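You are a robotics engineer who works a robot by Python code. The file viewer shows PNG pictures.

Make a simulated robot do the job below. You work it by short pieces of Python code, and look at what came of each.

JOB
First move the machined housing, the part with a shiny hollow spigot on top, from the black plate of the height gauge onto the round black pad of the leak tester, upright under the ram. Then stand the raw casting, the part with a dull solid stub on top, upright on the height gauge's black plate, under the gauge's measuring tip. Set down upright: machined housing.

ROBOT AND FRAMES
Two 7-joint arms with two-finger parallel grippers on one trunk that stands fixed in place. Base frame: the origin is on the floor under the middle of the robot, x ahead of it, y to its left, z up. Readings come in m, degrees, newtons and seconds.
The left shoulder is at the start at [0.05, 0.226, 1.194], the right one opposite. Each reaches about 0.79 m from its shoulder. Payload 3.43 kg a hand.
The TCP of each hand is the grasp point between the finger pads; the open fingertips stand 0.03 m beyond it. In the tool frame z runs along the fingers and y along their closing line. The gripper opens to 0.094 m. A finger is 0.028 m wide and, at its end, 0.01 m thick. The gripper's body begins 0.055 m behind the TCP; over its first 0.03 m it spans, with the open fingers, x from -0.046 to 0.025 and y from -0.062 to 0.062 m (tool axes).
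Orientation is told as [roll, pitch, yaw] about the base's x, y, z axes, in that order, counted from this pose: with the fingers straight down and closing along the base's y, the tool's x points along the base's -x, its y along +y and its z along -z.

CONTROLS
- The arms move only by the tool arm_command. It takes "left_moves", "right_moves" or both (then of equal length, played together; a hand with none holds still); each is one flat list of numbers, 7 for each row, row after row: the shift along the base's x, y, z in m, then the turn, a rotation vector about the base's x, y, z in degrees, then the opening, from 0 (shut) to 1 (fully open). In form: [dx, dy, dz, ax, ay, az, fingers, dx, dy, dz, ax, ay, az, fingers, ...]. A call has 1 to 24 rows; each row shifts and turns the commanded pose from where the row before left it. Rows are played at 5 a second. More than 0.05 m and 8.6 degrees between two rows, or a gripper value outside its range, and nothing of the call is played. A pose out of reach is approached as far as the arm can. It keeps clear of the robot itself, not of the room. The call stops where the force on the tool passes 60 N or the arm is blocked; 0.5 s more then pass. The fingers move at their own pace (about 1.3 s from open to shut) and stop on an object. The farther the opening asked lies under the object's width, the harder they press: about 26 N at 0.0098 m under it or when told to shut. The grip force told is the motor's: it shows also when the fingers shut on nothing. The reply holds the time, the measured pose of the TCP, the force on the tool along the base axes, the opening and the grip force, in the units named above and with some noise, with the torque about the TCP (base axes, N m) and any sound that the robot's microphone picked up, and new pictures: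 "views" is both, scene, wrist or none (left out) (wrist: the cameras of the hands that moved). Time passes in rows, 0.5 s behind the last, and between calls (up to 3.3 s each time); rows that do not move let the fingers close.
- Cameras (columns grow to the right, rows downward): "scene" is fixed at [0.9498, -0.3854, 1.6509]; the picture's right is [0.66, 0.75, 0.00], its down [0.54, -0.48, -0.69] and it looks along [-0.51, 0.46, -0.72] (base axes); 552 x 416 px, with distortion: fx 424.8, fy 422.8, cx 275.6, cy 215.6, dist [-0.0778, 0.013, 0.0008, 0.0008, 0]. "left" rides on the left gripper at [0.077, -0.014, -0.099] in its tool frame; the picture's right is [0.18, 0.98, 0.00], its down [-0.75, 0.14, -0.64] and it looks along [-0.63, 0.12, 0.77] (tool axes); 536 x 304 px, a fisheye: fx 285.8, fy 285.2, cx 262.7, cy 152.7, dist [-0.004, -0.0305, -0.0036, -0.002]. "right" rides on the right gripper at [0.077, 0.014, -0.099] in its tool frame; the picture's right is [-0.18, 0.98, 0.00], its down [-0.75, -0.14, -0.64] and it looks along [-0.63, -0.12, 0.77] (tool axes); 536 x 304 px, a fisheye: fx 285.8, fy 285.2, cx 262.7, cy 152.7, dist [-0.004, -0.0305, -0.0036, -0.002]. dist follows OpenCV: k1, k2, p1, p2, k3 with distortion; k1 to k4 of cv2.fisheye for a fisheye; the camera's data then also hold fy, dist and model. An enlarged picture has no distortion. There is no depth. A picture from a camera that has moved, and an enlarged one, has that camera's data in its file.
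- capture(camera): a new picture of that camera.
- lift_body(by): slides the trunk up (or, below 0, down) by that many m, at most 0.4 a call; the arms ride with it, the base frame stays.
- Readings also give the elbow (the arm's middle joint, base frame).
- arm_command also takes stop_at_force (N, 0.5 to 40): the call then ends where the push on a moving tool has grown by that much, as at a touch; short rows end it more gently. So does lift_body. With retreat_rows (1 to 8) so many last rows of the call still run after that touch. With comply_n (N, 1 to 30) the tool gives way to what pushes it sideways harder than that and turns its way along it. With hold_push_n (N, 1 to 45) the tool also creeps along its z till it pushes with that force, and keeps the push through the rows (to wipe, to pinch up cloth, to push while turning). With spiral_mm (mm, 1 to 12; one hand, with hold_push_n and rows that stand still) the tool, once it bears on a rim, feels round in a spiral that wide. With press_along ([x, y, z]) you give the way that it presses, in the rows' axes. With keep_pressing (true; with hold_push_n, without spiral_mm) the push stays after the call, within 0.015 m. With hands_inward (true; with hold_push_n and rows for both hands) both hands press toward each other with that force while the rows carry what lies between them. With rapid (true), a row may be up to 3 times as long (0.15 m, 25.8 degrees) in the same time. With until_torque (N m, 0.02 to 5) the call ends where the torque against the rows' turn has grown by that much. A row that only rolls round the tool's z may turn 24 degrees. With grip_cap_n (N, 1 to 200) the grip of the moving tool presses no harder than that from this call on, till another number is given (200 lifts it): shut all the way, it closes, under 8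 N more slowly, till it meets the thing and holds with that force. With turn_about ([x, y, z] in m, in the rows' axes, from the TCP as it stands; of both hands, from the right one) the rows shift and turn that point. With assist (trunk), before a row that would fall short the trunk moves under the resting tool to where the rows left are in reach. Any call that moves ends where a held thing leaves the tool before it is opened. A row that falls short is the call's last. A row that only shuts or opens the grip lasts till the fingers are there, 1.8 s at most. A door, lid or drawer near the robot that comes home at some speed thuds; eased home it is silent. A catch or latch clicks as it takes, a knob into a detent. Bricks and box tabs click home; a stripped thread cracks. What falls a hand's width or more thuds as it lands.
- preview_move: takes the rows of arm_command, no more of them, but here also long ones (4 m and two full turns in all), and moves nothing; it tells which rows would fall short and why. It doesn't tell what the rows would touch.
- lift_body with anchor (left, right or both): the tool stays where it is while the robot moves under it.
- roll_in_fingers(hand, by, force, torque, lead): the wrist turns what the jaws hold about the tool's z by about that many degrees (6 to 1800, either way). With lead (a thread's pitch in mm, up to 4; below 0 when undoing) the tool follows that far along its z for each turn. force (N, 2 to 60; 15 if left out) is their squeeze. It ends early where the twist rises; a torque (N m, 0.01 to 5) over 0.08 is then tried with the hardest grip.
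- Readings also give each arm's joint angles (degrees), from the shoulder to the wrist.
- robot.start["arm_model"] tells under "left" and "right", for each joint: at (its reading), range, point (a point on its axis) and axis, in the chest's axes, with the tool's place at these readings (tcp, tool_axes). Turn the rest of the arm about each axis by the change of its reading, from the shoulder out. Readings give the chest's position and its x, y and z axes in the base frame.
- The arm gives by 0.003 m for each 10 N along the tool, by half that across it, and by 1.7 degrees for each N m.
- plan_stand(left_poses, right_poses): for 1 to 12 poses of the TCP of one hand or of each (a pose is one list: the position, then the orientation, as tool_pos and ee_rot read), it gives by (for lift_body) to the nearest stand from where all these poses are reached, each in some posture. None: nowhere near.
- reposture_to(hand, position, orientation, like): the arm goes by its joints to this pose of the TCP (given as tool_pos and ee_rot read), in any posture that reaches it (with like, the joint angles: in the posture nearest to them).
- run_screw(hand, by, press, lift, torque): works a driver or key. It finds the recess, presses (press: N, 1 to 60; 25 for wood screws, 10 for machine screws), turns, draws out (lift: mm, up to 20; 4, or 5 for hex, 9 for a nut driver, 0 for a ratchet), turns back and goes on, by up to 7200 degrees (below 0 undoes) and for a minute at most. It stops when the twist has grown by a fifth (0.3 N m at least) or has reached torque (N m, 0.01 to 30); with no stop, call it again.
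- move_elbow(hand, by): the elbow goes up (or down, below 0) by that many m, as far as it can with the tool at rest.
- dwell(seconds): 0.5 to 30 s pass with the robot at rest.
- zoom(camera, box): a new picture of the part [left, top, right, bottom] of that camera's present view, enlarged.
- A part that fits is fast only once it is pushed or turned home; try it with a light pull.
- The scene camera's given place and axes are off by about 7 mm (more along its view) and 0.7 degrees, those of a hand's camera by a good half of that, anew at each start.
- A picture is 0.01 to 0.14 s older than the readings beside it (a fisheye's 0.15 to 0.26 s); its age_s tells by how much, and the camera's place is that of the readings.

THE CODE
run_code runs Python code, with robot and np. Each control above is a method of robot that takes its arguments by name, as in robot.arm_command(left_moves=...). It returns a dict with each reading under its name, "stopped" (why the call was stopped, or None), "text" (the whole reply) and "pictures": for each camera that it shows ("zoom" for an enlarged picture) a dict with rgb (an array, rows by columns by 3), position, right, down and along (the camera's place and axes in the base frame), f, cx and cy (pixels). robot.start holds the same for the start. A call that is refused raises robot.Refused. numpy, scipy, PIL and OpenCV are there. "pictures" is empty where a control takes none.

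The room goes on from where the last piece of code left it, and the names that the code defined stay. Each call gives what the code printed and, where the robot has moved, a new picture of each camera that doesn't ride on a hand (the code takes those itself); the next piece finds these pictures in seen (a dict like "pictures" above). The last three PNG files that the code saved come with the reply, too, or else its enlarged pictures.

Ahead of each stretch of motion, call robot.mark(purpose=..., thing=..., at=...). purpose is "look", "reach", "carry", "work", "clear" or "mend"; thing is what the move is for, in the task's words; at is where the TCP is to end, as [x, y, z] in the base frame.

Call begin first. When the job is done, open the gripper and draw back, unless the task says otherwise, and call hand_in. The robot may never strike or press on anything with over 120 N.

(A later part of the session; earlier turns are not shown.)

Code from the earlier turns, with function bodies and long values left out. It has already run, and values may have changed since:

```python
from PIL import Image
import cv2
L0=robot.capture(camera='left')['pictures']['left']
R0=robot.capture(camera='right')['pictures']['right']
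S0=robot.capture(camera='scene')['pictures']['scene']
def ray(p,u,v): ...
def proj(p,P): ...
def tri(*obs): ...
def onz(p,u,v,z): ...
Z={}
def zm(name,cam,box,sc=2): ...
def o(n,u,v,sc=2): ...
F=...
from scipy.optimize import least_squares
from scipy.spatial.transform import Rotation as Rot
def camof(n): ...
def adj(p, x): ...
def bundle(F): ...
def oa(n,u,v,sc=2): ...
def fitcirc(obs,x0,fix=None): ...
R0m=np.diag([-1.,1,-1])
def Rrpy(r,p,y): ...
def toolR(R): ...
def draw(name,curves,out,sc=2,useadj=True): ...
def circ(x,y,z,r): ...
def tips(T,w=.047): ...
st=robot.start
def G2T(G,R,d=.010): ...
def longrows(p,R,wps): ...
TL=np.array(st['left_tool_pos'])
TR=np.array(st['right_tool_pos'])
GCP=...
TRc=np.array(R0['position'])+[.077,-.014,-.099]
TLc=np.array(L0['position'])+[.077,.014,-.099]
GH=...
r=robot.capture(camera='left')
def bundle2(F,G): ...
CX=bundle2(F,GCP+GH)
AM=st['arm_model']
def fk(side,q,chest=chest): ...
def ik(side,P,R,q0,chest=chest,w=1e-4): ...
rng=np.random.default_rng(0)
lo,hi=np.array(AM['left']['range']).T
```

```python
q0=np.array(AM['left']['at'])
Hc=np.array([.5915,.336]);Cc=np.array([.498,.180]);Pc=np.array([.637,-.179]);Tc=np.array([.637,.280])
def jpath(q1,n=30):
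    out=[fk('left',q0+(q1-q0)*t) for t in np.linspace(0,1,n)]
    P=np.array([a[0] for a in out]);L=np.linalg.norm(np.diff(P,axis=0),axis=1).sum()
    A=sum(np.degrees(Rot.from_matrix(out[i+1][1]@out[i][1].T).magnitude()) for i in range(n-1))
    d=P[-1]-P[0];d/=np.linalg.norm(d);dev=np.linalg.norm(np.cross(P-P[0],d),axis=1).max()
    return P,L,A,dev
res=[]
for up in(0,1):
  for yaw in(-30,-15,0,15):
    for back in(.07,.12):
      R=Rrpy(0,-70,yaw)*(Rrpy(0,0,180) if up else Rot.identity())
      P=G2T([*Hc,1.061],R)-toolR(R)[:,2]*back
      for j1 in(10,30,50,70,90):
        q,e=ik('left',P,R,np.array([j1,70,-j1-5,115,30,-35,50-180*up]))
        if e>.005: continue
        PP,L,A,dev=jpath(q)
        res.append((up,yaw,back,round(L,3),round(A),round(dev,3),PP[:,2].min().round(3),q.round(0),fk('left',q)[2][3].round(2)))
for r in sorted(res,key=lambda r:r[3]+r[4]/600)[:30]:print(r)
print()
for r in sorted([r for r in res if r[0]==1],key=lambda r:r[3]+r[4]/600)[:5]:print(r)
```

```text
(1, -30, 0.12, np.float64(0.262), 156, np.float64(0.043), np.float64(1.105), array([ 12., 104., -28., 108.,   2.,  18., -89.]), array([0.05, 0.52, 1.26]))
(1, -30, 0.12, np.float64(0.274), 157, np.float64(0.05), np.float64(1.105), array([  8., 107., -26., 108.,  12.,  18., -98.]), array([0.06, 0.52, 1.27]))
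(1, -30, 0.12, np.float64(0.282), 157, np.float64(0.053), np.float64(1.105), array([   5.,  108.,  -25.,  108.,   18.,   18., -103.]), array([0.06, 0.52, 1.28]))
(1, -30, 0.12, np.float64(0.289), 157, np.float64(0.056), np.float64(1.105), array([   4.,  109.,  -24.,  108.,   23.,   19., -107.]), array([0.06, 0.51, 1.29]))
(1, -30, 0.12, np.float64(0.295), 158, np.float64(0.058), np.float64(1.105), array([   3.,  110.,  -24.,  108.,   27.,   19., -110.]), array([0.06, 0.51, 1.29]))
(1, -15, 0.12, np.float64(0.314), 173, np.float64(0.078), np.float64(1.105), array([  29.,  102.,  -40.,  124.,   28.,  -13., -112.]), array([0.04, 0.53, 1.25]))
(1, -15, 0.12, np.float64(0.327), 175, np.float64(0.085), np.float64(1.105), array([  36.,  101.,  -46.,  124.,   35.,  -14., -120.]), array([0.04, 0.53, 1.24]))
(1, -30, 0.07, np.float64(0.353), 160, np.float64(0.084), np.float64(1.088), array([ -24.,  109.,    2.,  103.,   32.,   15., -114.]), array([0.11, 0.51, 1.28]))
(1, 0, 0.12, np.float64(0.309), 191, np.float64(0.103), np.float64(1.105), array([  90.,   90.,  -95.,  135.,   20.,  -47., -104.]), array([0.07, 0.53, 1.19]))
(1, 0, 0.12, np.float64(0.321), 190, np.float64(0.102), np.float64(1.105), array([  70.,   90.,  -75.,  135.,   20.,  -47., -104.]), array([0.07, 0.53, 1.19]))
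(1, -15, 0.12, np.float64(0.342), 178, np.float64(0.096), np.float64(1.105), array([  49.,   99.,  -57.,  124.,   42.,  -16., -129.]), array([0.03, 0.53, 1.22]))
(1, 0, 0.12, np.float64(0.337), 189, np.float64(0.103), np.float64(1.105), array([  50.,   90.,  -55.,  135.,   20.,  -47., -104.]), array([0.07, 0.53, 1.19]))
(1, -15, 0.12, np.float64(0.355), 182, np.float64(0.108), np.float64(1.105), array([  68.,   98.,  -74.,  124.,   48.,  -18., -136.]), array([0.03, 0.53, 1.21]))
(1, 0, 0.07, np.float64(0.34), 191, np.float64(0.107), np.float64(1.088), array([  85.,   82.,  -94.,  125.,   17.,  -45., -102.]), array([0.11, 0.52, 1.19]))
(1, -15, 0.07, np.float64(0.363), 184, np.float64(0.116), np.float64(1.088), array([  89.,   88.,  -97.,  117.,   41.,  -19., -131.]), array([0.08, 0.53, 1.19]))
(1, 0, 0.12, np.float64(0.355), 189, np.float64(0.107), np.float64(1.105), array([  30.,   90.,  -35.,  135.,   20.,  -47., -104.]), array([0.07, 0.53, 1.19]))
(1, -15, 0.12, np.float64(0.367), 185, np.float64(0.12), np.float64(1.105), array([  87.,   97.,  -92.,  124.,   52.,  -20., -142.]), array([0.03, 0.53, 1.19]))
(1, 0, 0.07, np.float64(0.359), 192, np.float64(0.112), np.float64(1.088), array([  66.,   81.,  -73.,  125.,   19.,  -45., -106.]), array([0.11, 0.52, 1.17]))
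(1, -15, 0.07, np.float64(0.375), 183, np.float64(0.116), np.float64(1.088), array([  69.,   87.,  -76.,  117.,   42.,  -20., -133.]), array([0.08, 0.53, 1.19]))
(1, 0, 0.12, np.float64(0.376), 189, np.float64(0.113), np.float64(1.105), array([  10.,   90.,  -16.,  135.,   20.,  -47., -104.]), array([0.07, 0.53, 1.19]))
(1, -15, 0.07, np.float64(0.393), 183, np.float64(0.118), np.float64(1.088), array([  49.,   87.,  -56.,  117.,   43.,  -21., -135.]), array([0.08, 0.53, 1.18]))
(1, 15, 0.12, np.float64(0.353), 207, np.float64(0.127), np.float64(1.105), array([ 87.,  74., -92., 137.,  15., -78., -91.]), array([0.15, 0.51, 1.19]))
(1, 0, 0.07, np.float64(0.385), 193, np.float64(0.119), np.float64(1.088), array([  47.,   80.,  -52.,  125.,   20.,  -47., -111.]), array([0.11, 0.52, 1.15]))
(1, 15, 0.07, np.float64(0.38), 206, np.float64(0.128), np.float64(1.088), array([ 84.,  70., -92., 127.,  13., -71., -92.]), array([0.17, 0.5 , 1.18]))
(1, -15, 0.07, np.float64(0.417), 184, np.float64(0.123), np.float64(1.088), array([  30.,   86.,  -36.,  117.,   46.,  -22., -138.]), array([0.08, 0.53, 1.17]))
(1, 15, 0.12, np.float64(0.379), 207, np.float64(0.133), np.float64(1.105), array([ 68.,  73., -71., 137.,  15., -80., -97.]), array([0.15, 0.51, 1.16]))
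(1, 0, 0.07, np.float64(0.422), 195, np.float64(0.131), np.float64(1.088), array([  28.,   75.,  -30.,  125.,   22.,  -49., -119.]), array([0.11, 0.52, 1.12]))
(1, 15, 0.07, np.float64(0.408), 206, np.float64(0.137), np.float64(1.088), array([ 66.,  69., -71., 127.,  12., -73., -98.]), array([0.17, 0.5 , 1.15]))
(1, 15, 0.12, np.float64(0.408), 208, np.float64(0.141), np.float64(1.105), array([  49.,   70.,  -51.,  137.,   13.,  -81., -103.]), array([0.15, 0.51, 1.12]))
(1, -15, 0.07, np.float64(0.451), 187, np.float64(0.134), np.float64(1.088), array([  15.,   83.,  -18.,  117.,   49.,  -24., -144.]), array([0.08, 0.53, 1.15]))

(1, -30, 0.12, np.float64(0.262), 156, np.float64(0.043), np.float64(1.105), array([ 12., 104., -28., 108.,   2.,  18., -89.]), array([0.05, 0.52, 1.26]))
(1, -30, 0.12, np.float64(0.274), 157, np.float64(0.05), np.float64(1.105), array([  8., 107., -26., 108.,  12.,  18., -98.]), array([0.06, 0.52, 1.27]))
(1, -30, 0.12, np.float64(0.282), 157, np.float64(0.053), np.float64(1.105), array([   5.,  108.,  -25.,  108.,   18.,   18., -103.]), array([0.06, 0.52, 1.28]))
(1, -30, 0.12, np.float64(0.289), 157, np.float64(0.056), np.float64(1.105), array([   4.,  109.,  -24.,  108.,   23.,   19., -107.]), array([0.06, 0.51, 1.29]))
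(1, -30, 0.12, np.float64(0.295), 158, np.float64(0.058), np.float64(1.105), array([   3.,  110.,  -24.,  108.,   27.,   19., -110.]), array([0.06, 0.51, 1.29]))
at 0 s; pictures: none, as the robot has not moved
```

```python
def RU(yaw,a=15): return Rrpy(0,-(90-a),yaw)*Rrpy(0,0,180)
Rh=RU(-5);Tg=G2T([*Hc,1.060],Rh);Ppre=Tg-toolR(Rh)[:,2]*.08
print(Tg,Ppre,Rh.as_euler('xyz',degrees=True))
qpre,e=ik('left',Ppre,Rh,np.array([68,80,-72,125,22,-40,-110.]));print(qpre.round(1),e)
for t in np.linspace(0,1,11):
    p,M,pts=fk('left',q0+(qpre-q0)*t);print(p.round(3),'z',M[:,2].round(2),'cam',(p+M@[.09,-.014,-.11]).round(2),'el',pts[3].round(2))
q=qpre
seq=[([*Hc,1.06],-5),([.585,.32,1.11],-5),([.585,.18,1.11],-12),([.585,0,1.10],-22),([.60,-.14,1.07],-28),([*Pc,1.045],-28),([.56,-.14,1.07],-28),([.46,0,1.09],-25),([.42,.2,1.04],-20),([*Cc,1.01],-20),([*Cc,1.08],-20),([*Tc,1.06],-5)]
for G,y in seq:
    q,e=ik('left',G2T(G,RU(y)),RU(y),q,w=1e-3);pts=fk('left',q)[2];print(G,y,q.round(0),round(e,4),pts[3].round(2),pts[5].round(2))
print(robot.plan_stand(left_poses=[[float(a) for a in list(G2T(G,RU(y)))+list(RU(y).as_euler('xyz',degrees=True))] for G,y in seq])['text'])
print(robot.preview_move(right_moves=[-.03,-.21,0,0,0,0,1])['text'])
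# beam and camera body
print('beam front corners',tri(oa('S0',414,504),oa('lP',82,418)),onz(*oa('lP',246,354),1.167),onz(*oa('lP',174,349),1.167),onz(*oa('rP',463,902),1.167),onz(*oa('rP',166,934),1.167))
for uv in[(226,130),(268,200),(335,160),(322,68),(347,110)]:
    oo,d=ray(*oa('sL',*uv))
    print(uv,[((oo+d*(y-oo[1])/d[1])-TL).round(3) for y in(TL[1]-.028,TL[1])])
```

```text
[0.5818775  0.33684186 1.06258819] [0.50489748 0.34357674 1.08329371] [ -0.  75. 175.]
[ 62.6  86.7 -74.7 125.5   5.3 -34.1 -96.4] 2.8207181898362058e-05
[0.332 0.24  1.191] z [ 0. -0. -1.] cam [0.24 0.23 1.3 ] el [0.12 0.45 1.39]
[0.344 0.239 1.188] z [ 0.08 -0.24 -0.97] cam [0.25 0.23 1.3 ] el [0.1  0.47 1.37]
[0.361 0.239 1.191] z [ 0.2  -0.46 -0.86] cam [0.26 0.24 1.29] el [0.07 0.48 1.36]
[0.382 0.245 1.2  ] z [ 0.35 -0.62 -0.71] cam [0.28 0.25 1.3 ] el [0.05 0.49 1.34]
[0.406 0.258 1.209] z [ 0.5  -0.69 -0.51] cam [0.3  0.27 1.3 ] el [0.04 0.51 1.31]
[0.43  0.277 1.214] z [ 0.65 -0.69 -0.33] cam [0.32 0.29 1.3 ] el [0.03 0.52 1.28]
[0.453 0.299 1.209] z [ 0.77 -0.61 -0.18] cam [0.34 0.31 1.3 ] el [0.03 0.52 1.26]
[0.473 0.32  1.193] z [ 0.87 -0.48 -0.09] cam [0.37 0.34 1.29] el [0.04 0.53 1.23]
[0.49  0.335 1.165] z [ 0.94 -0.34 -0.08] cam [0.39 0.35 1.26] el [0.05 0.53 1.21]
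[0.501 0.343 1.127] z [ 0.97 -0.21 -0.15] cam [0.41 0.36 1.23] el [0.07 0.53 1.19]
[0.505 0.344 1.083] z [ 0.96 -0.08 -0.26] cam [0.42 0.36 1.2 ] el [0.09 0.53 1.18]
[np.float64(0.5915), np.float64(0.336), 1.06] -5 [  65.   72.  -76.  109.    7.  -32. -101.] 0.0009 [0.15 0.51 1.15] [0.4  0.35 1.11]
[0.585, 0.32, 1.11] -5 [  73.   73.  -76.  113.   19.  -38. -110.] 0.0016 [0.15 0.51 1.17] [0.39 0.34 1.16]
[0.585, 0.18, 1.11] -12 [  74.   55.  -77.  117.   15.  -51. -108.] 0.0011 [0.23 0.46 1.14] [0.4  0.22 1.16]
[0.585, 0, 1.1] -22 [  75.   28.  -80.  107.   10.  -58. -107.] 0.001 [0.32 0.35 1.12] [0.41 0.07 1.15]
[0.6, -0.14, 1.07] -28 [  74.    5.  -83.   83.    6.  -52. -107.] 0.0012 [0.34 0.23 1.11] [ 0.43 -0.05  1.12]
[np.float64(0.637), np.float64(-0.179), 1.045] -28 [  73.   -5.  -84.   63.    3.  -42. -106.] 0.0012 [0.34 0.18 1.11] [ 0.47 -0.09  1.1 ]
[0.56, -0.14, 1.07] -28 [  72.    7.  -84.   92.    3.  -59. -105.] 0.0013 [0.34 0.24 1.1 ] [ 0.39 -0.05  1.12]
[0.46, 0, 1.09] -25 [  70.   33.  -82.  132.    3.  -75. -103.] 0.0013 [0.3  0.37 1.1 ] [0.28 0.08 1.14]
[0.42, 0.2, 1.04] -20 [ 59.  81. -88. 144. -17. -44. -88.] 0.0463 [0.11 0.52 1.16] [0.24 0.27 1.09]
[np.float64(0.498), np.float64(0.18), 1.01] -20 [ 62.  66. -88. 128. -14. -43. -89.] 0.0006 [0.17 0.5  1.13] [0.32 0.25 1.06]
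[np.float64(0.498), np.float64(0.18), 1.08] -20 [ 73.  69. -86. 133.   5. -45. -99.] 0.0021 [0.17 0.5  1.16] [0.32 0.25 1.13]
[np.float64(0.637), np.float64(0.28), 1.06] -5 [ 74.  60. -85. 102.   7. -37. -99.] 0.0012 [0.21 0.48 1.15] [0.44 0.3  1.11]
by: None
every row is in reach
beam front corners (array([ 0.6165, -0.2102,  1.2046]), [0.0078, 0.0078]) [ 0.6116 -0.1541  1.167 ] [ 0.6119 -0.1928  1.167 ] [ 0.608  -0.1458  1.167 ] [ 0.6071 -0.2146  1.167 ]
(226, 130) [array([-0.098, -0.028,  0.111]), array([-0.132, -0.   ,  0.095])]
(268, 200) [array([-0.082, -0.028,  0.098]), array([-0.115, -0.   ,  0.081])]
(335, 160) [array([-0.056, -0.028,  0.116]), array([-0.087, -0.   ,  0.1  ])]
(322, 68) [array([-0.061, -0.028,  0.137]), array([-0.092, -0.   ,  0.122])]
(347, 110) [array([-0.051, -0.028,  0.129]), array([-0.082, -0.   ,  0.114])]
at 0 s; pictures: scene
```

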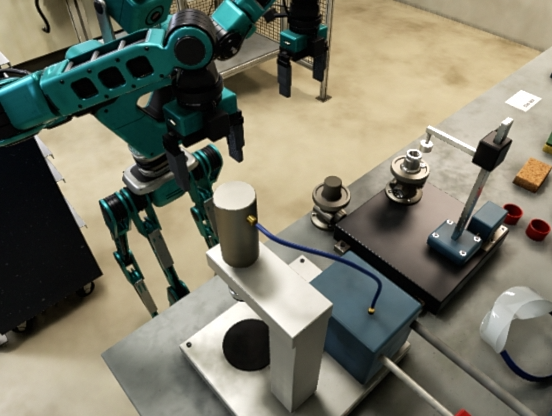

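```python
def pose(G,R): return [float(a) for a in list(G2T(G,R))+list(R.as_euler('xyz',degrees=True))]
for G,y in seq+[([.485,.185,1.06],-25),([*Cc,1.01],-25),([.50,.08,1.085],-25)]:
    print(np.round(G,3),y,robot.plan_stand(left_poses=[pose(G,RU(y))])['text'])
```

```text
[0.592 0.336 1.06 ] -5 by: 0.0
[0.585 0.32  1.11 ] -5 by: 0.0
[0.585 0.18  1.11 ] -12 by: 0.0
[0.585 0.    1.1  ] -22 by: 0.0
[ 0.6  -0.14  1.07] -28 by: 0.0
[ 0.637 -0.179  1.045] -28 by: 0.0
[ 0.56 -0.14  1.07] -28 by: 0.0
[0.46 0.   1.09] -25 by: 0.0
[0.42 0.2  1.04] -20 by: None
[0.498 0.18  1.01 ] -20 by: 0.0
[0.498 0.18  1.08 ] -20 by: 0.0
[0.637 0.28  1.06 ] -5 by: 0.0
[0.485 0.185 1.06 ] -25 by: 0.0
[0.498 0.18  1.01 ] -25 by: 0.0
[0.5   0.08  1.085] -25 by: 0.0
at 0 s; pictures: scene
```

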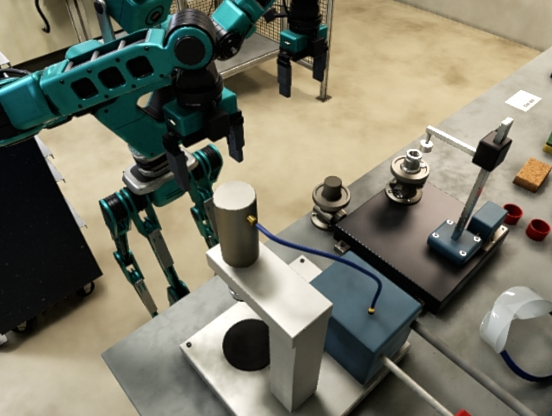

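```python
fl=lambda a:[float(x) for x in a]
robot.mark(purpose='reach',thing='machined housing',at=fl(Tg))
r=robot.reposture_to(hand='left',position=fl(Ppre),orientation=[0.,75.,175.],like=fl(qpre))
print(r['text'])
Z['L1']=robot.capture(camera='left')['pictures']['left']
Image.fromarray(Z['L1']['rgb']).resize((1072,608),Image.LANCZOS).save('L1.png')
draw('L1',[circ(*Hc,1.071,.0165),circ(*Hc,1.033,.0427),circ(*Tc,1.151,.015)],'a.png')
```

```text
time_s: 3.9
left_tool_pos: [0.5046, 0.3436, 1.0832]
left_ee_rot: [0.6, 74.9, 175.4]
left_force: [-1.0, 0.3, -1.0]
left_moment: [-0.03, 0.0, 0.01]
left_grip_width: 0.0942
left_finger_force: 0.1
left_joint angles: [60.0, 86.7, -72.2, 125.4, 5.2, -33.7, -96.3]
left_elbow: [0.0841, 0.5294, 1.1814]
right_tool_pos: [0.48, -0.1138, 1.2377]
right_ee_rot: [0.0, 0.1, 0.0]
right_force: [0.3, 0.5, -0.4]
right_moment: [0.01, -0.02, -0.02]
right_grip_width: 0.094
right_finger_force: 0.0
right_joint angles: [119.4, 23.4, -91.7, 73.8, -66.3, 106.7, -126.4]
right_elbow: [0.3012, -0.3286, 1.3327]
trunk travel left (down, up): [-0.222, 0.045]
chest position: [-0.0004, -0.0008, 1.1924]
chest axes: [[1.0, 0.0, 0.0001], [0.0, 1.0, 0.0], [-0.0001, 0.0, 1.0]]
at 4 s; pictures: scene, L1.png, a.png
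```

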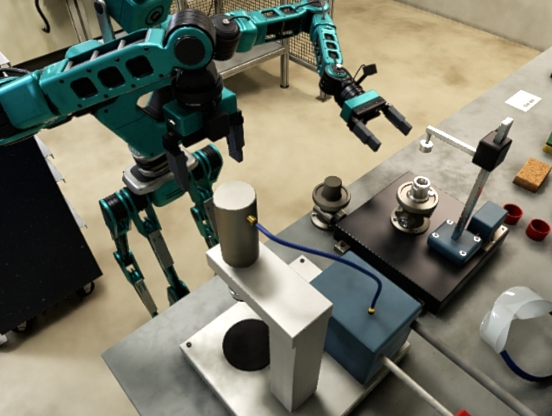

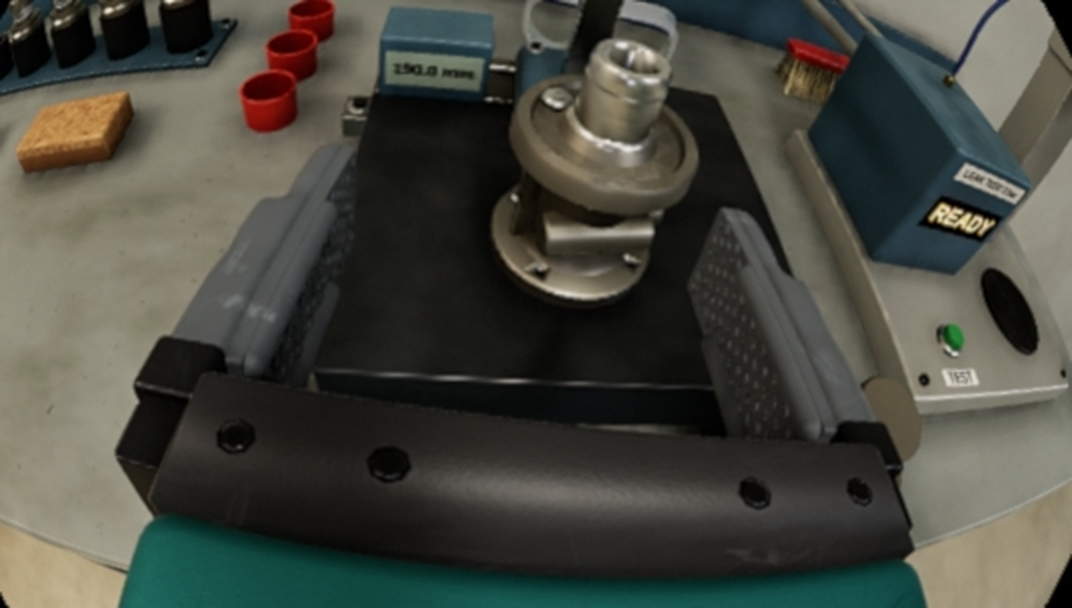

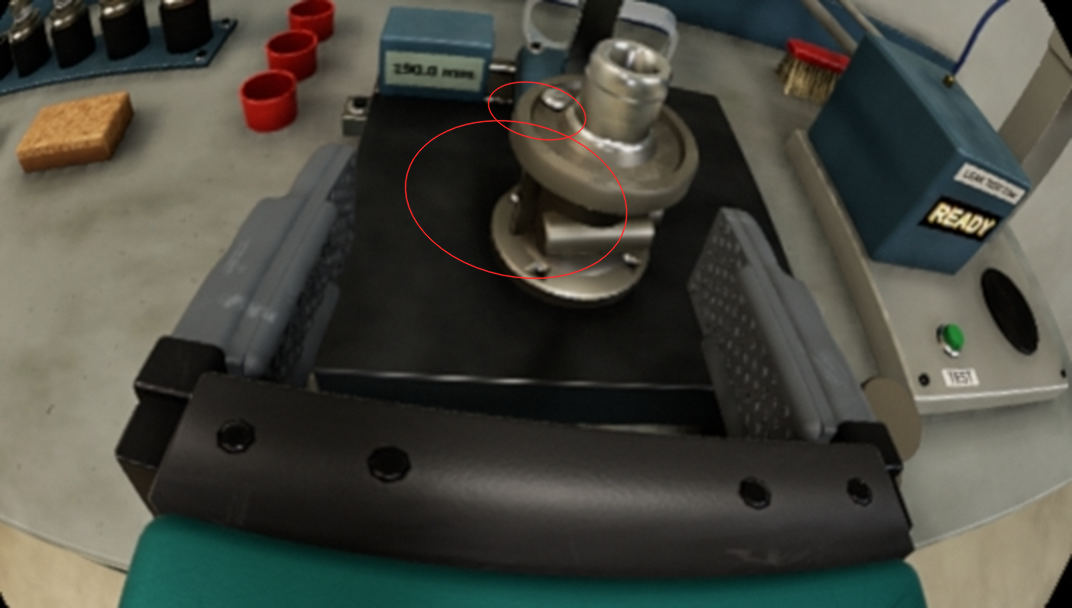

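```python
zm('sH2','scene',[370,150,460,240])
zm('lH2','left',[225,5,375,160])
Z['S1']=robot.capture(camera='scene')['pictures']['scene']
d=np.abs(cv2.GaussianBlur(Z['S1']['rgb'],(3,3),0).astype(int)-cv2.GaussianBlur(S0['rgb'],(3,3),0)).max(2)
Image.fromarray(np.clip(d*3,0,255).astype(np.uint8)).resize((1104,832)).save('diff.png')
```

```text
sH2 (417, 552, 3) {'position': array([ 0.9498, -0.3854,  1.6509]), 'right': array([0.6642, 0.7476, 0.    ]), 'down': array([ 0.542 , -0.4815, -0.6888]), 'along': array([-0.5149,  0.4575, -0.725 ]), 'f': 1931.2, 'cx': -365.1, 'cy': 304.5, 'age_s': 0.087}
lH2 (536, 536, 3) {'position': array([0.4313, 0.3638, 1.1835]), 'right': array([-0.0413, -0.9828,  0.18  ]), 'down': array([-0.8257, -0.0679, -0.56  ]), 'along': array([ 0.5626, -0.1718, -0.8087]), 'f': 838.7, 'cx': 134.7, 'cy': 512.9, 'age_s': 0.245}
at 4 s; pictures: sH2.png, lH2.png, diff.png
```

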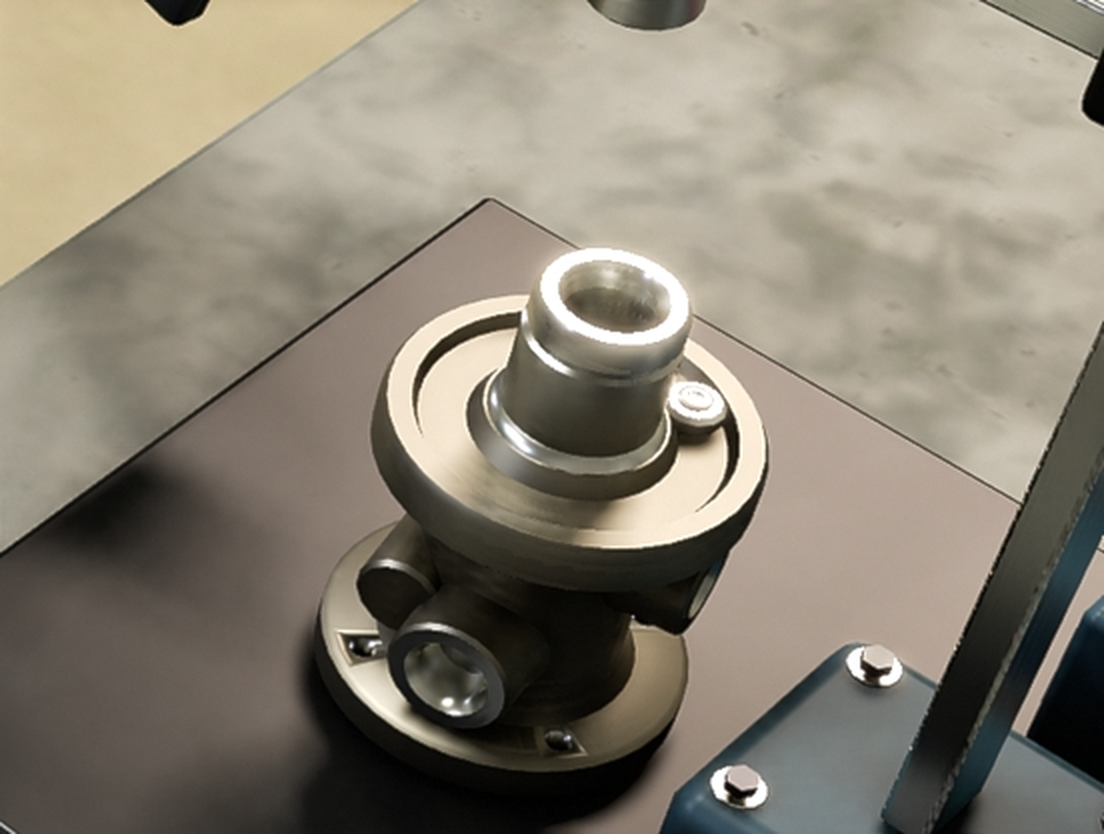

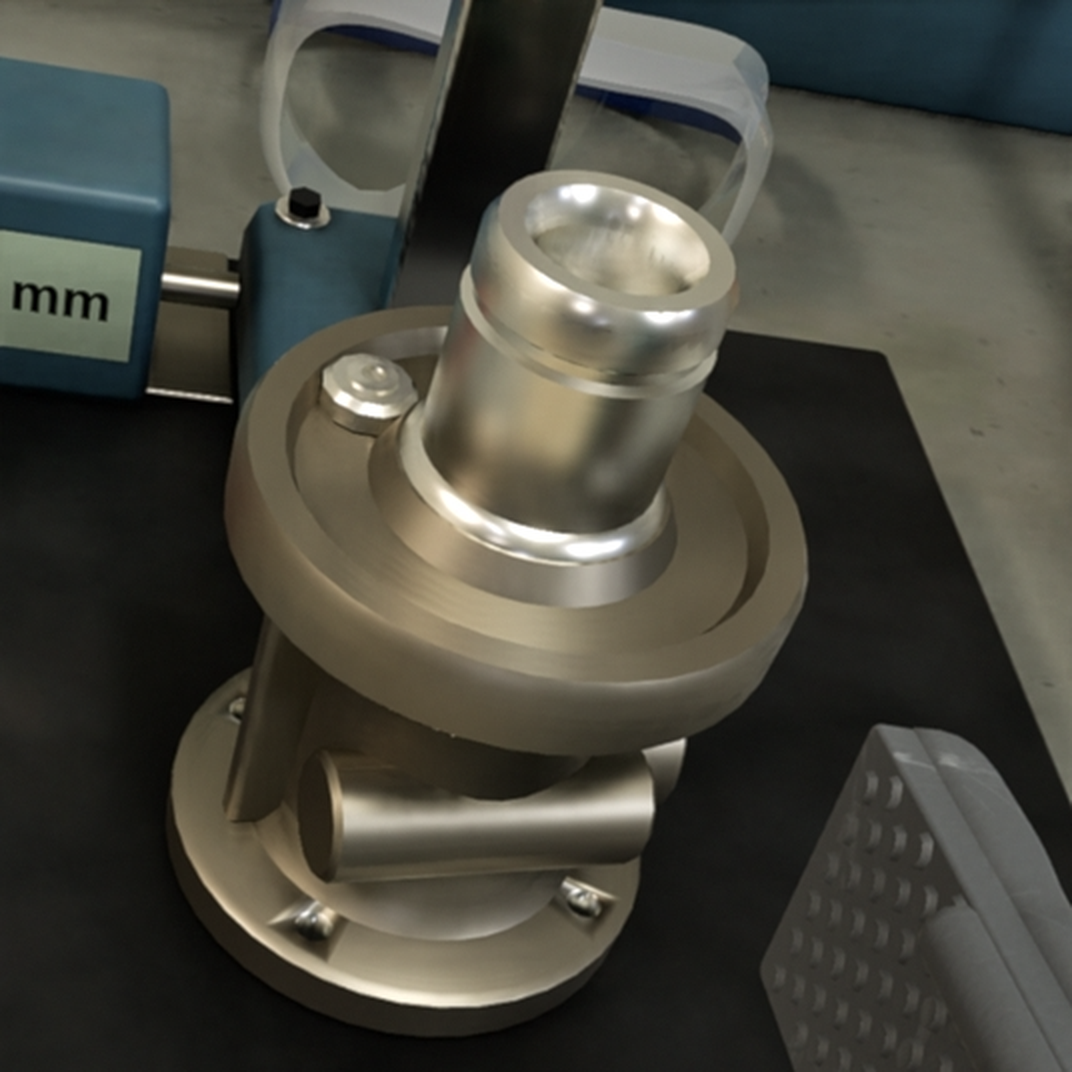

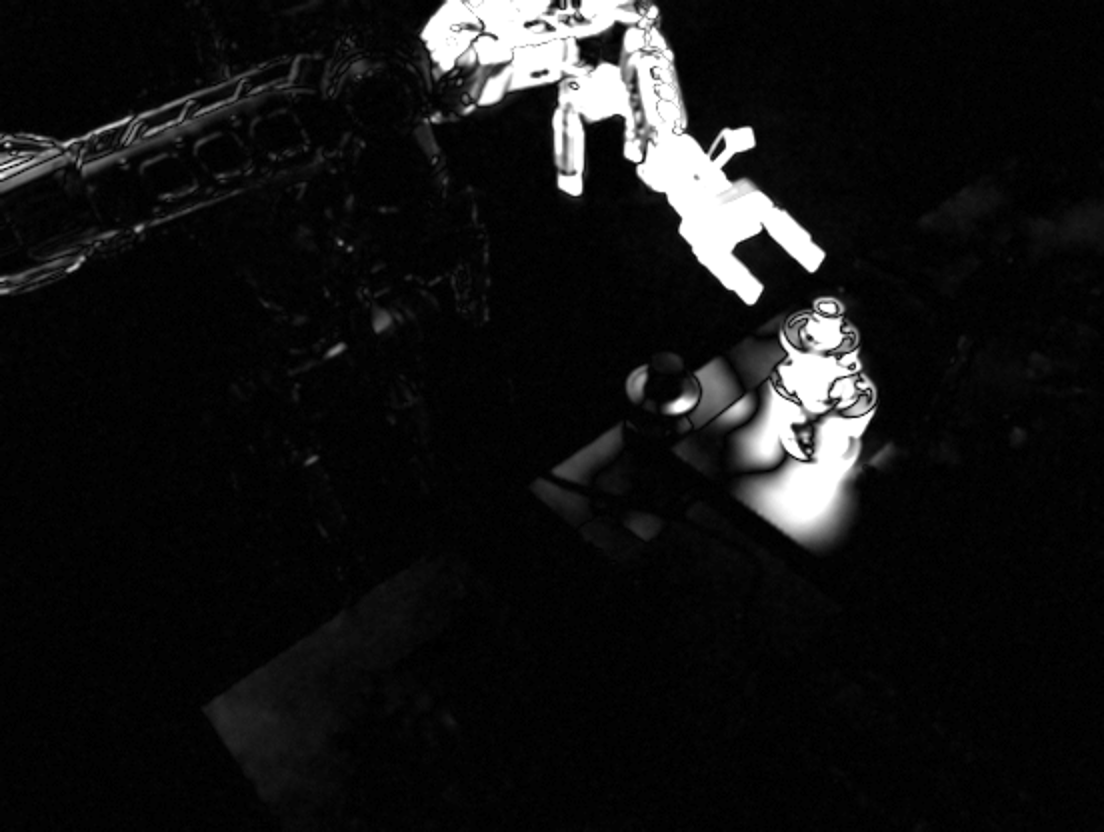

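```python
F2={'hTop2':[('sH2',615,291),('lH2',617,240)],
'hBoss2':[('sH2',697,399),('lH2',368,380)],
'hHole':[('sH2',364,645),('lH2',581,898)],
}
for k,v in F2.items(): print(k,*tri(*[oa(*a) for a in v]))
for k,uv in(('plateFL',(317,371)),('boltB',(924,379)),('boltA',(1064,373)),('button',(955,337))):
    P=tri(*[oa(*a) for a in F[k]])[0];print(k,uv,((proj(adj(Z['L1'],CX[1]),P)+.5)*2-.5).round(0))
zm('lW','left',[150,0,536,60])
zm('lB','left',[420,100,536,230])
zm('lF','left',[130,150,200,220])
```

```text
hTop2 [0.6525 0.2848 1.061 ] [0.0027, 0.0027]
hBoss2 [0.6691 0.3102 1.023 ] [0.003, 0.003]
hHole [0.6311 0.255  0.9466] [0.0013, 0.0013]
plateFL (317, 371) [[314. 376.]]
boltB (924, 379) [[929. 384.]]
boltA (1064, 373) [[1065.  376.]]
button (955, 337) [[956. 342.]]
lW (536, 536, 3) {'position': array([0.4313, 0.3638, 1.1835]), 'right': array([-0.0413, -0.9828,  0.18  ]), 'down': array([-0.8257, -0.0679, -0.56  ]), 'along': array([ 0.5626, -0.1718, -0.8087]), 'f': 205.0, 'cx': 96.2, 'cy': 439.4, 'age_s': 0.245}
lB (536, 536, 3) {'position': array([0.4313, 0.3638, 1.1835]), 'right': array([-0.0413, -0.9828,  0.18  ]), 'down': array([-0.8257, -0.0679, -0.56  ]), 'along': array([ 0.5626, -0.1718, -0.8087]), 'f': 516.7, 'cx': -319.0, 'cy': 226.1, 'age_s': 0.245}
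lF (536, 536, 3) {'position': array([0.4313, 0.3638, 1.1835]), 'right': array([-0.0413, -0.9828,  0.18  ]), 'down': array([-0.8257, -0.0679, -0.56  ]), 'along': array([ 0.5626, -0.1718, -0.8087]), 'f': 1844.2, 'cx': 946.9, 'cy': 36.6, 'age_s': 0.245}
at 4 s; pictures: lW.png, lB.png, lF.png
```

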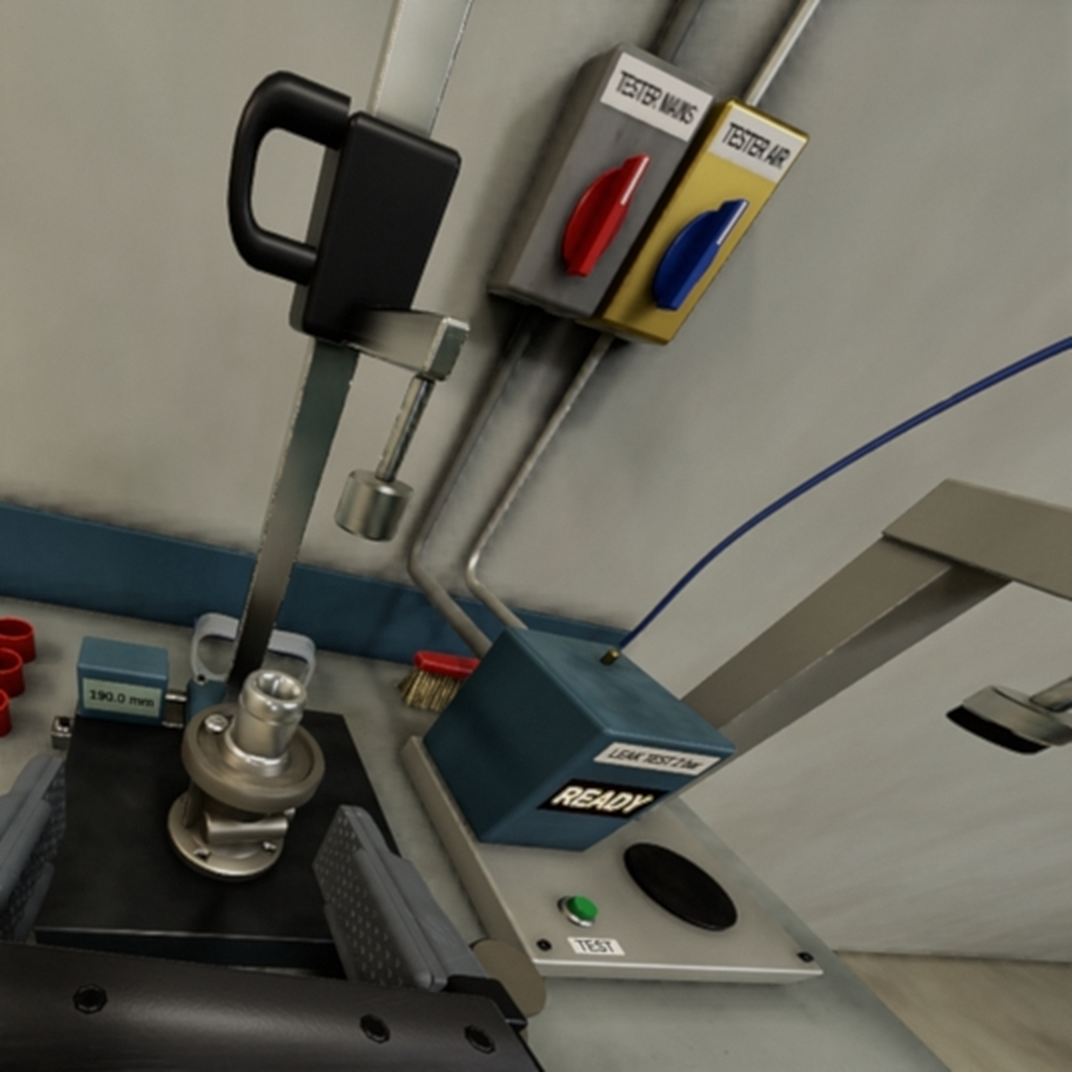

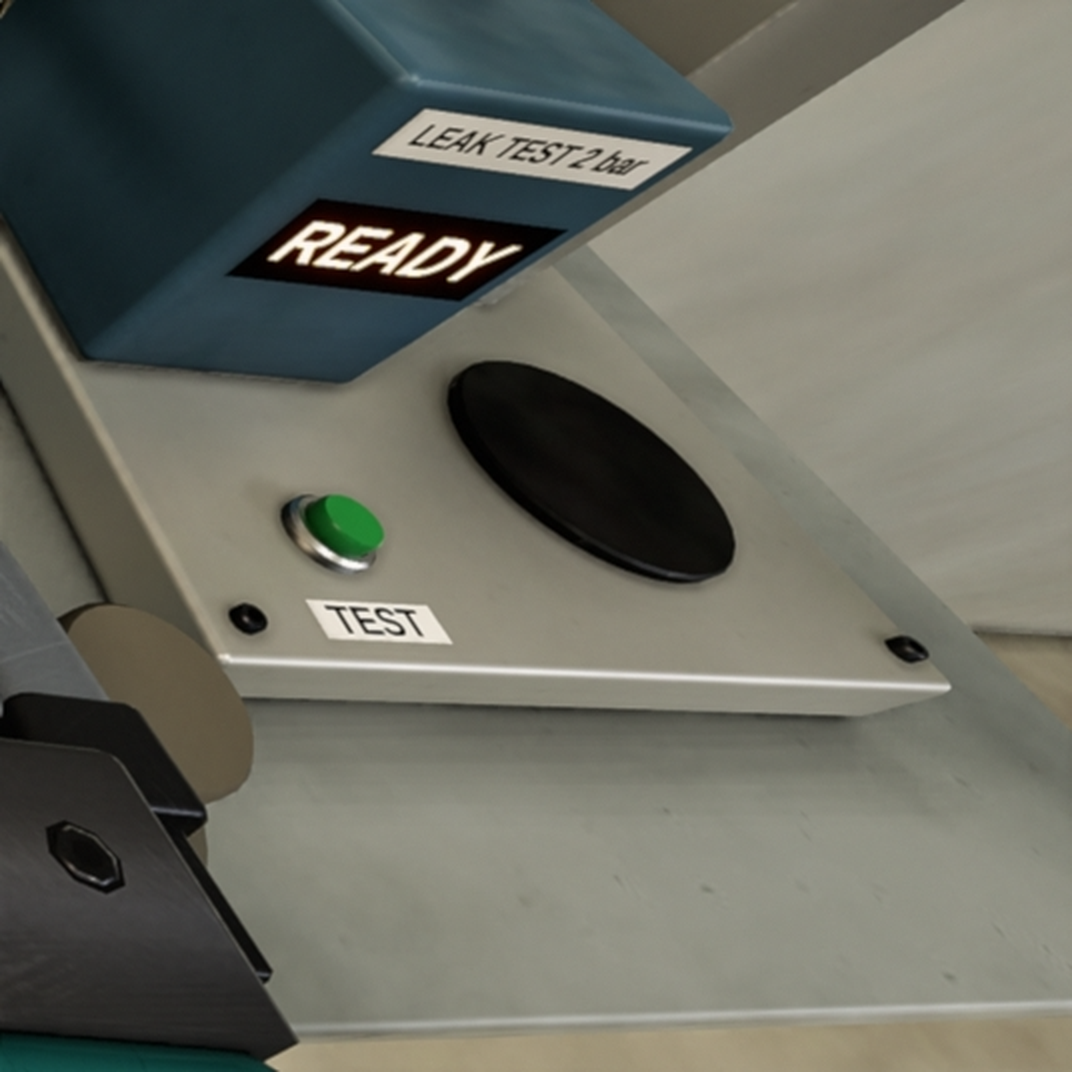

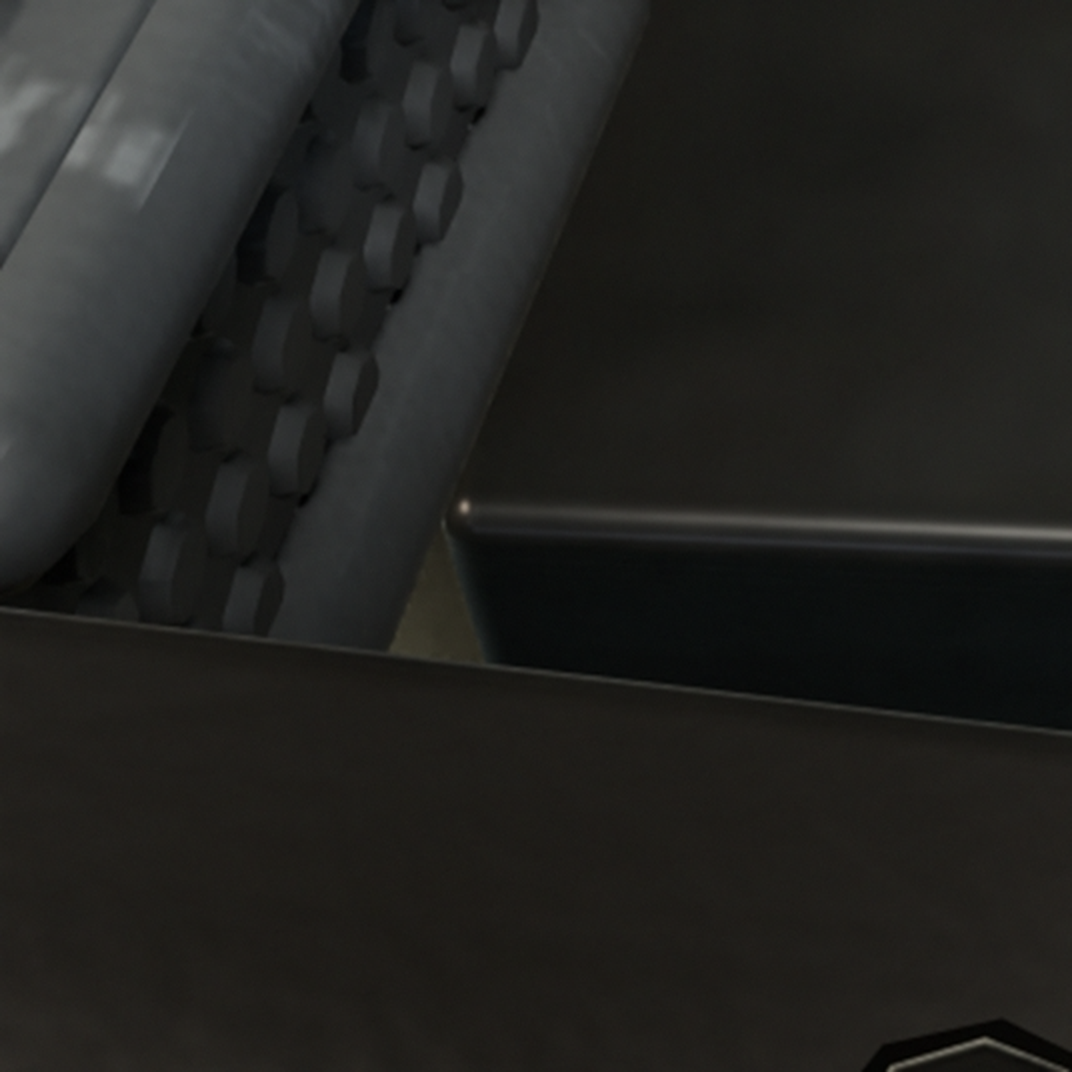

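```python
zm('sH3','scene',[370,150,460,240])
zm('lH3','left',[225,5,375,160])
zm('rH3','right',[470,55,536,140])
print(onz(*oa('sH2',615,291),1.071),onz(*oa('lH2',617,240),1.071),onz(*oa('L1',632,60),1.071))
print(onz(*oa('sH2',364,645),.962),onz(*oa('lH2',581,898),.962))
print(tri(oa('sH',704,218),oa('lW',383,480)),tri(oa('rG',899,241),oa('lW',383,480)))
```

```text
sH3 (417, 552, 3) {'position': array([ 0.9498, -0.3854,  1.6509]), 'right': array([0.6642, 0.7476, 0.    ]), 'down': array([ 0.542 , -0.4815, -0.6888]), 'along': array([-0.5149,  0.4575, -0.725 ]), 'f': 1931.2, 'cx': -365.1, 'cy': 304.5, 'age_s': 0.087}
lH3 (536, 536, 3) {'position': array([0.4313, 0.3638, 1.1835]), 'right': array([-0.0413, -0.9828,  0.18  ]), 'down': array([-0.8257, -0.0679, -0.56  ]), 'along': array([ 0.5626, -0.1718, -0.8087]), 'f': 838.7, 'cx': 134.7, 'cy': 512.9, 'age_s': 0.245}
rH3 (536, 536, 3) {'position': array([ 0.4028, -0.0996,  1.3356]), 'right': array([ 0.1841,  0.9829, -0.    ]), 'down': array([ 0.7529, -0.1411,  0.6428]), 'along': array([ 0.6319, -0.1184, -0.766 ]), 'f': 643.2, 'cx': -581.0, 'cy': 485.7, 'age_s': 0.205}
[0.6567 0.27   1.071 ] [0.6379 0.2924 1.071 ] [0.6369 0.2938 1.071 ]
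[0.6372 0.2399 0.962 ] [0.6193 0.2629 0.962 ]
(array([0.6382, 0.2802, 1.1529]), [0.0013, 0.0013]) (array([0.6373, 0.281 , 1.1525]), [0.0015, 0.0015])
at 4 s; pictures: sH3.png, lH3.png, rH3.png
```

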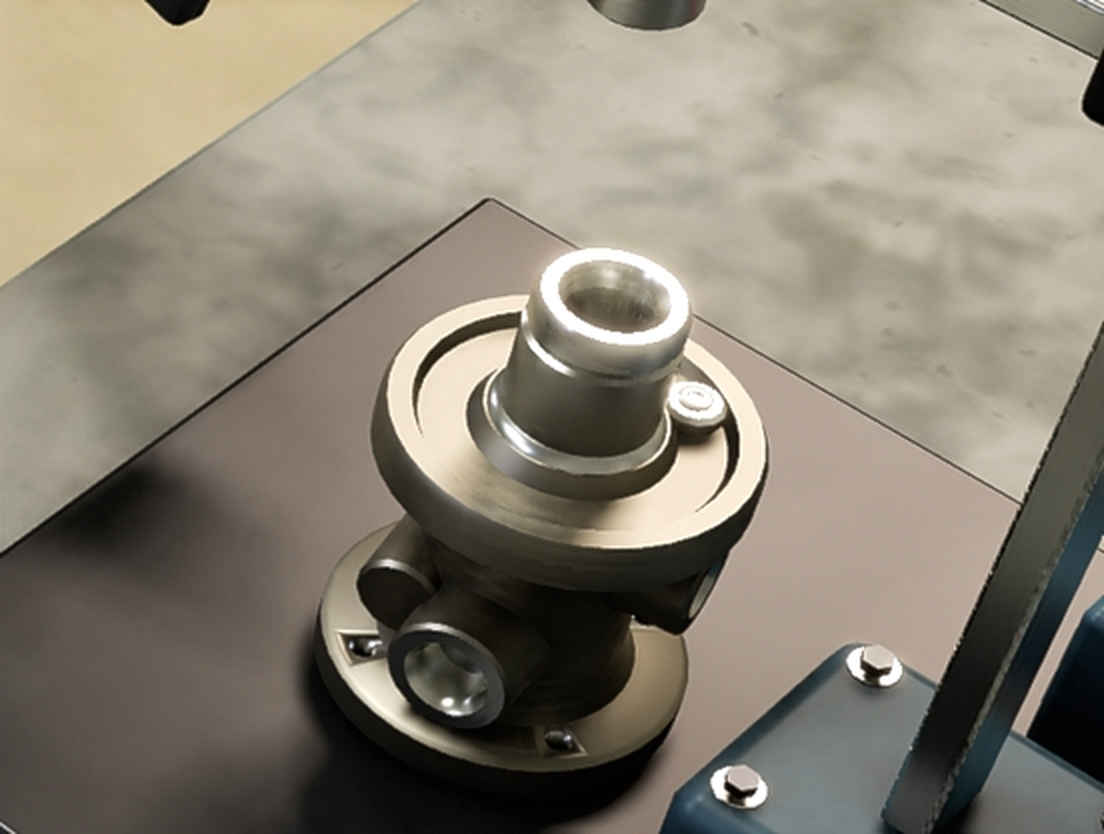

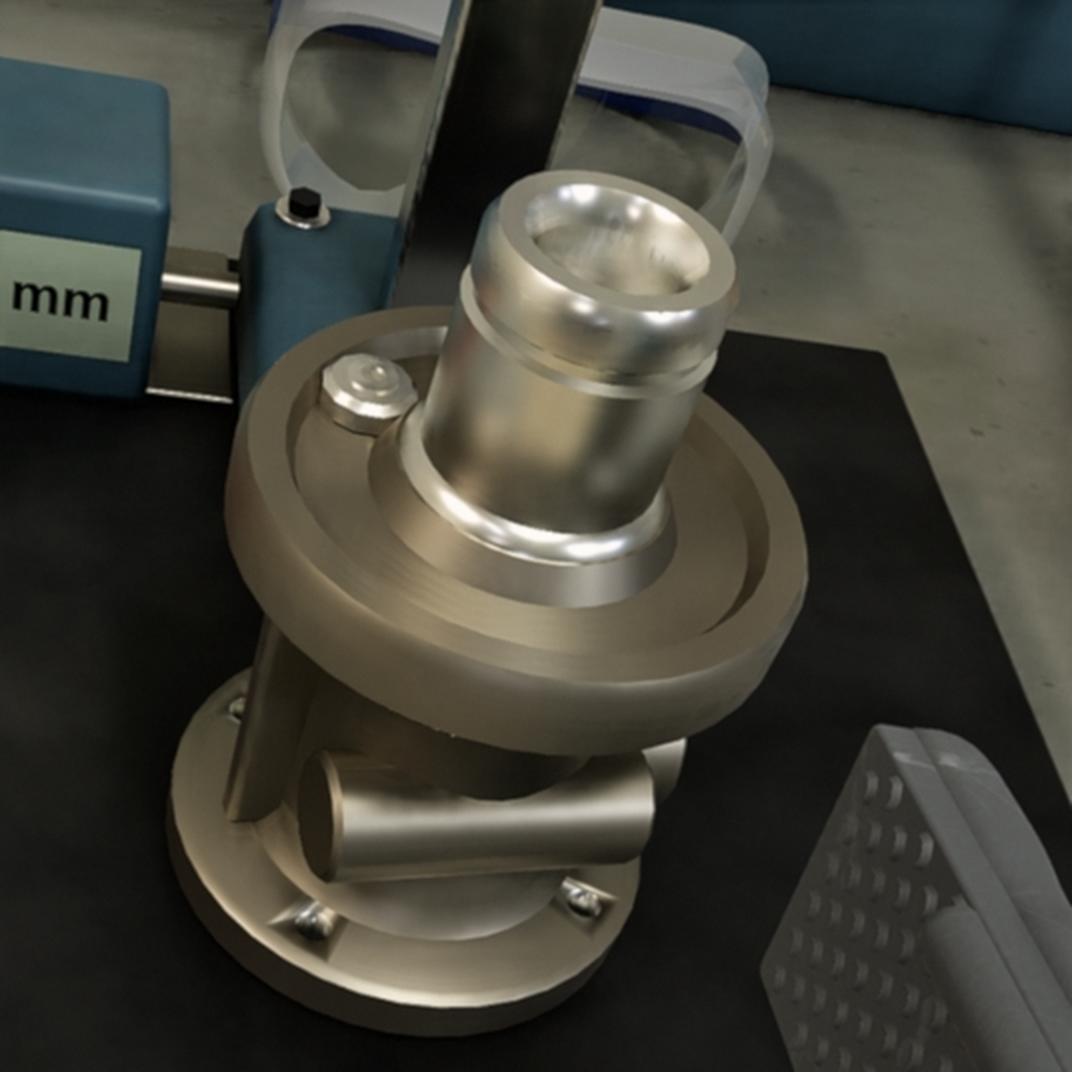

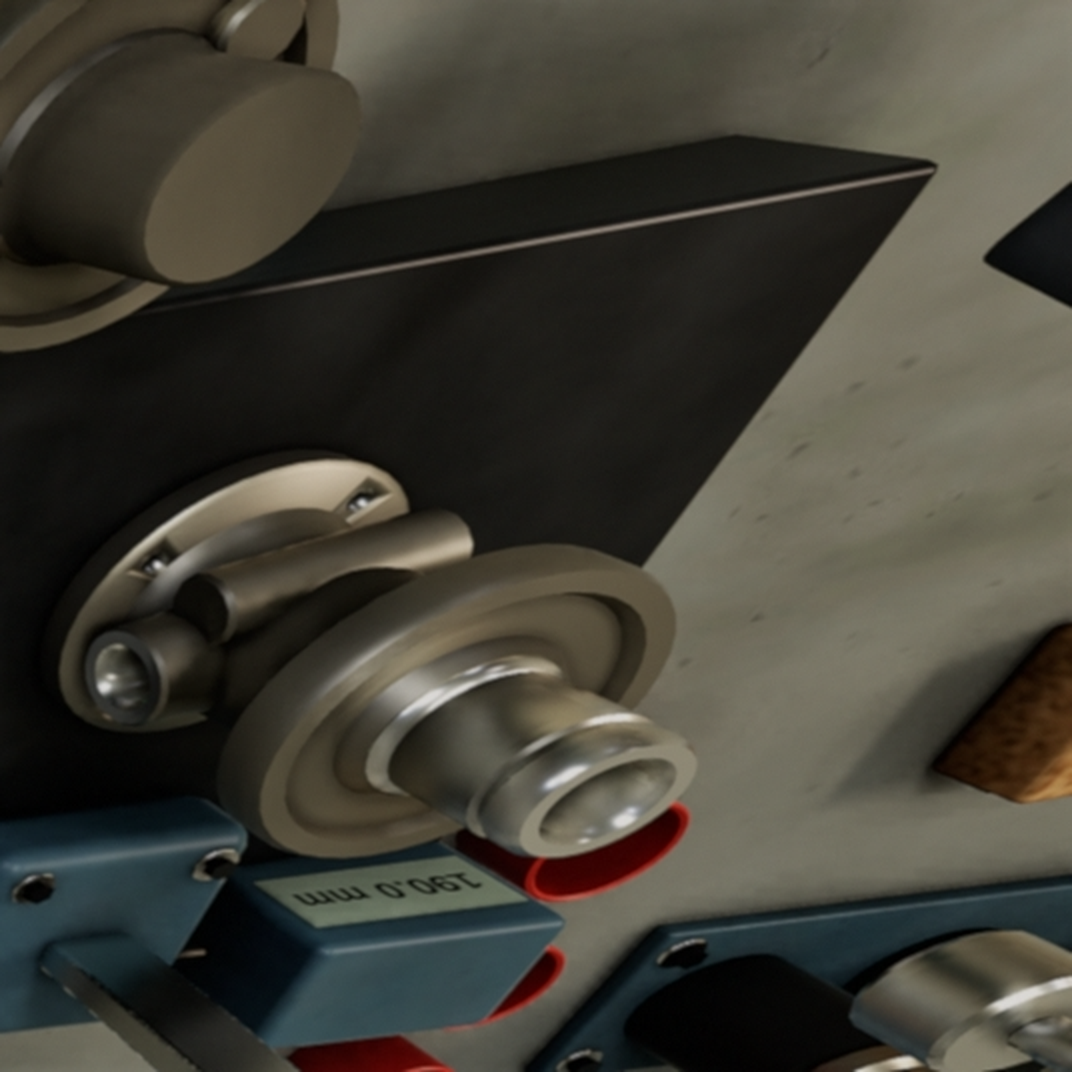

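```python
print(onz(*oa('rH3',607,801),1.071))
r=robot.dwell(seconds=1.0);print(r['text'])
zm('sH4','scene',[370,150,470,260])
zm('lH4','left',[235,0,415,160])
```

```text
[0.6417 0.2865 1.071 ]
time_s: 4.9
left_tool_pos: [0.5047, 0.3437, 1.0832]
left_ee_rot: [0.3, 74.9, 175.2]
left_force: [-0.5, -0.8, -0.3]
left_mean force: [0.23, -0.07, -0.12]
left_moment: [0.0, 0.02, -0.01]
left_grip_width: 0.0942
left_finger_force: 0.1
left_joint angles: [59.8, 86.7, -72.1, 125.4, 5.2, -33.7, -96.3]
left_elbow: [0.0841, 0.5294, 1.1814]
right_tool_pos: [0.4801, -0.1138, 1.2375]
right_ee_rot: [0.0, 0.1, 0.0]
right_force: [0.3, 0.6, -0.5]
right_mean force: [0.24, -0.1, 0.09]
right_moment: [-0.01, 0.0, 0.0]
right_grip_width: 0.094
right_finger_force: 0.1
right_joint angles: [119.4, 23.4, -91.7, 73.9, -66.3, 106.7, -126.4]
right_elbow: [0.3012, -0.3286, 1.3327]
trunk travel left (down, up): [-0.222, 0.045]
chest position: [-0.0003, -0.0008, 1.1925]
chest axes: [[1.0, 0.0, 0.0], [0.0, 1.0, 0.0], [0.0, 0.0, 1.0]]
sH4 (417, 552, 3) {'position': array([ 0.9498, -0.3854,  1.6509]), 'right': array([0.6642, 0.7476, 0.    ]), 'down': array([ 0.542 , -0.4815, -0.6888]), 'along': array([-0.5149,  0.4575, -0.725 ]), 'f': 1576.0, 'cx': -266.6, 'cy': 249.2, 'age_s': 0.083}
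lH4 (536, 536, 3) {'position': array([0.4314, 0.3639, 1.1836]), 'right': array([-0.042 , -0.9829,  0.1794]), 'down': array([-0.8256, -0.067 , -0.5602]), 'along': array([ 0.5626, -0.1716, -0.8086]), 'f': 681.2, 'cx': 73.5, 'cy': 490.1, 'age_s': 0.241}
at 5 s; pictures: scene, sH4.png, lH4.png
```

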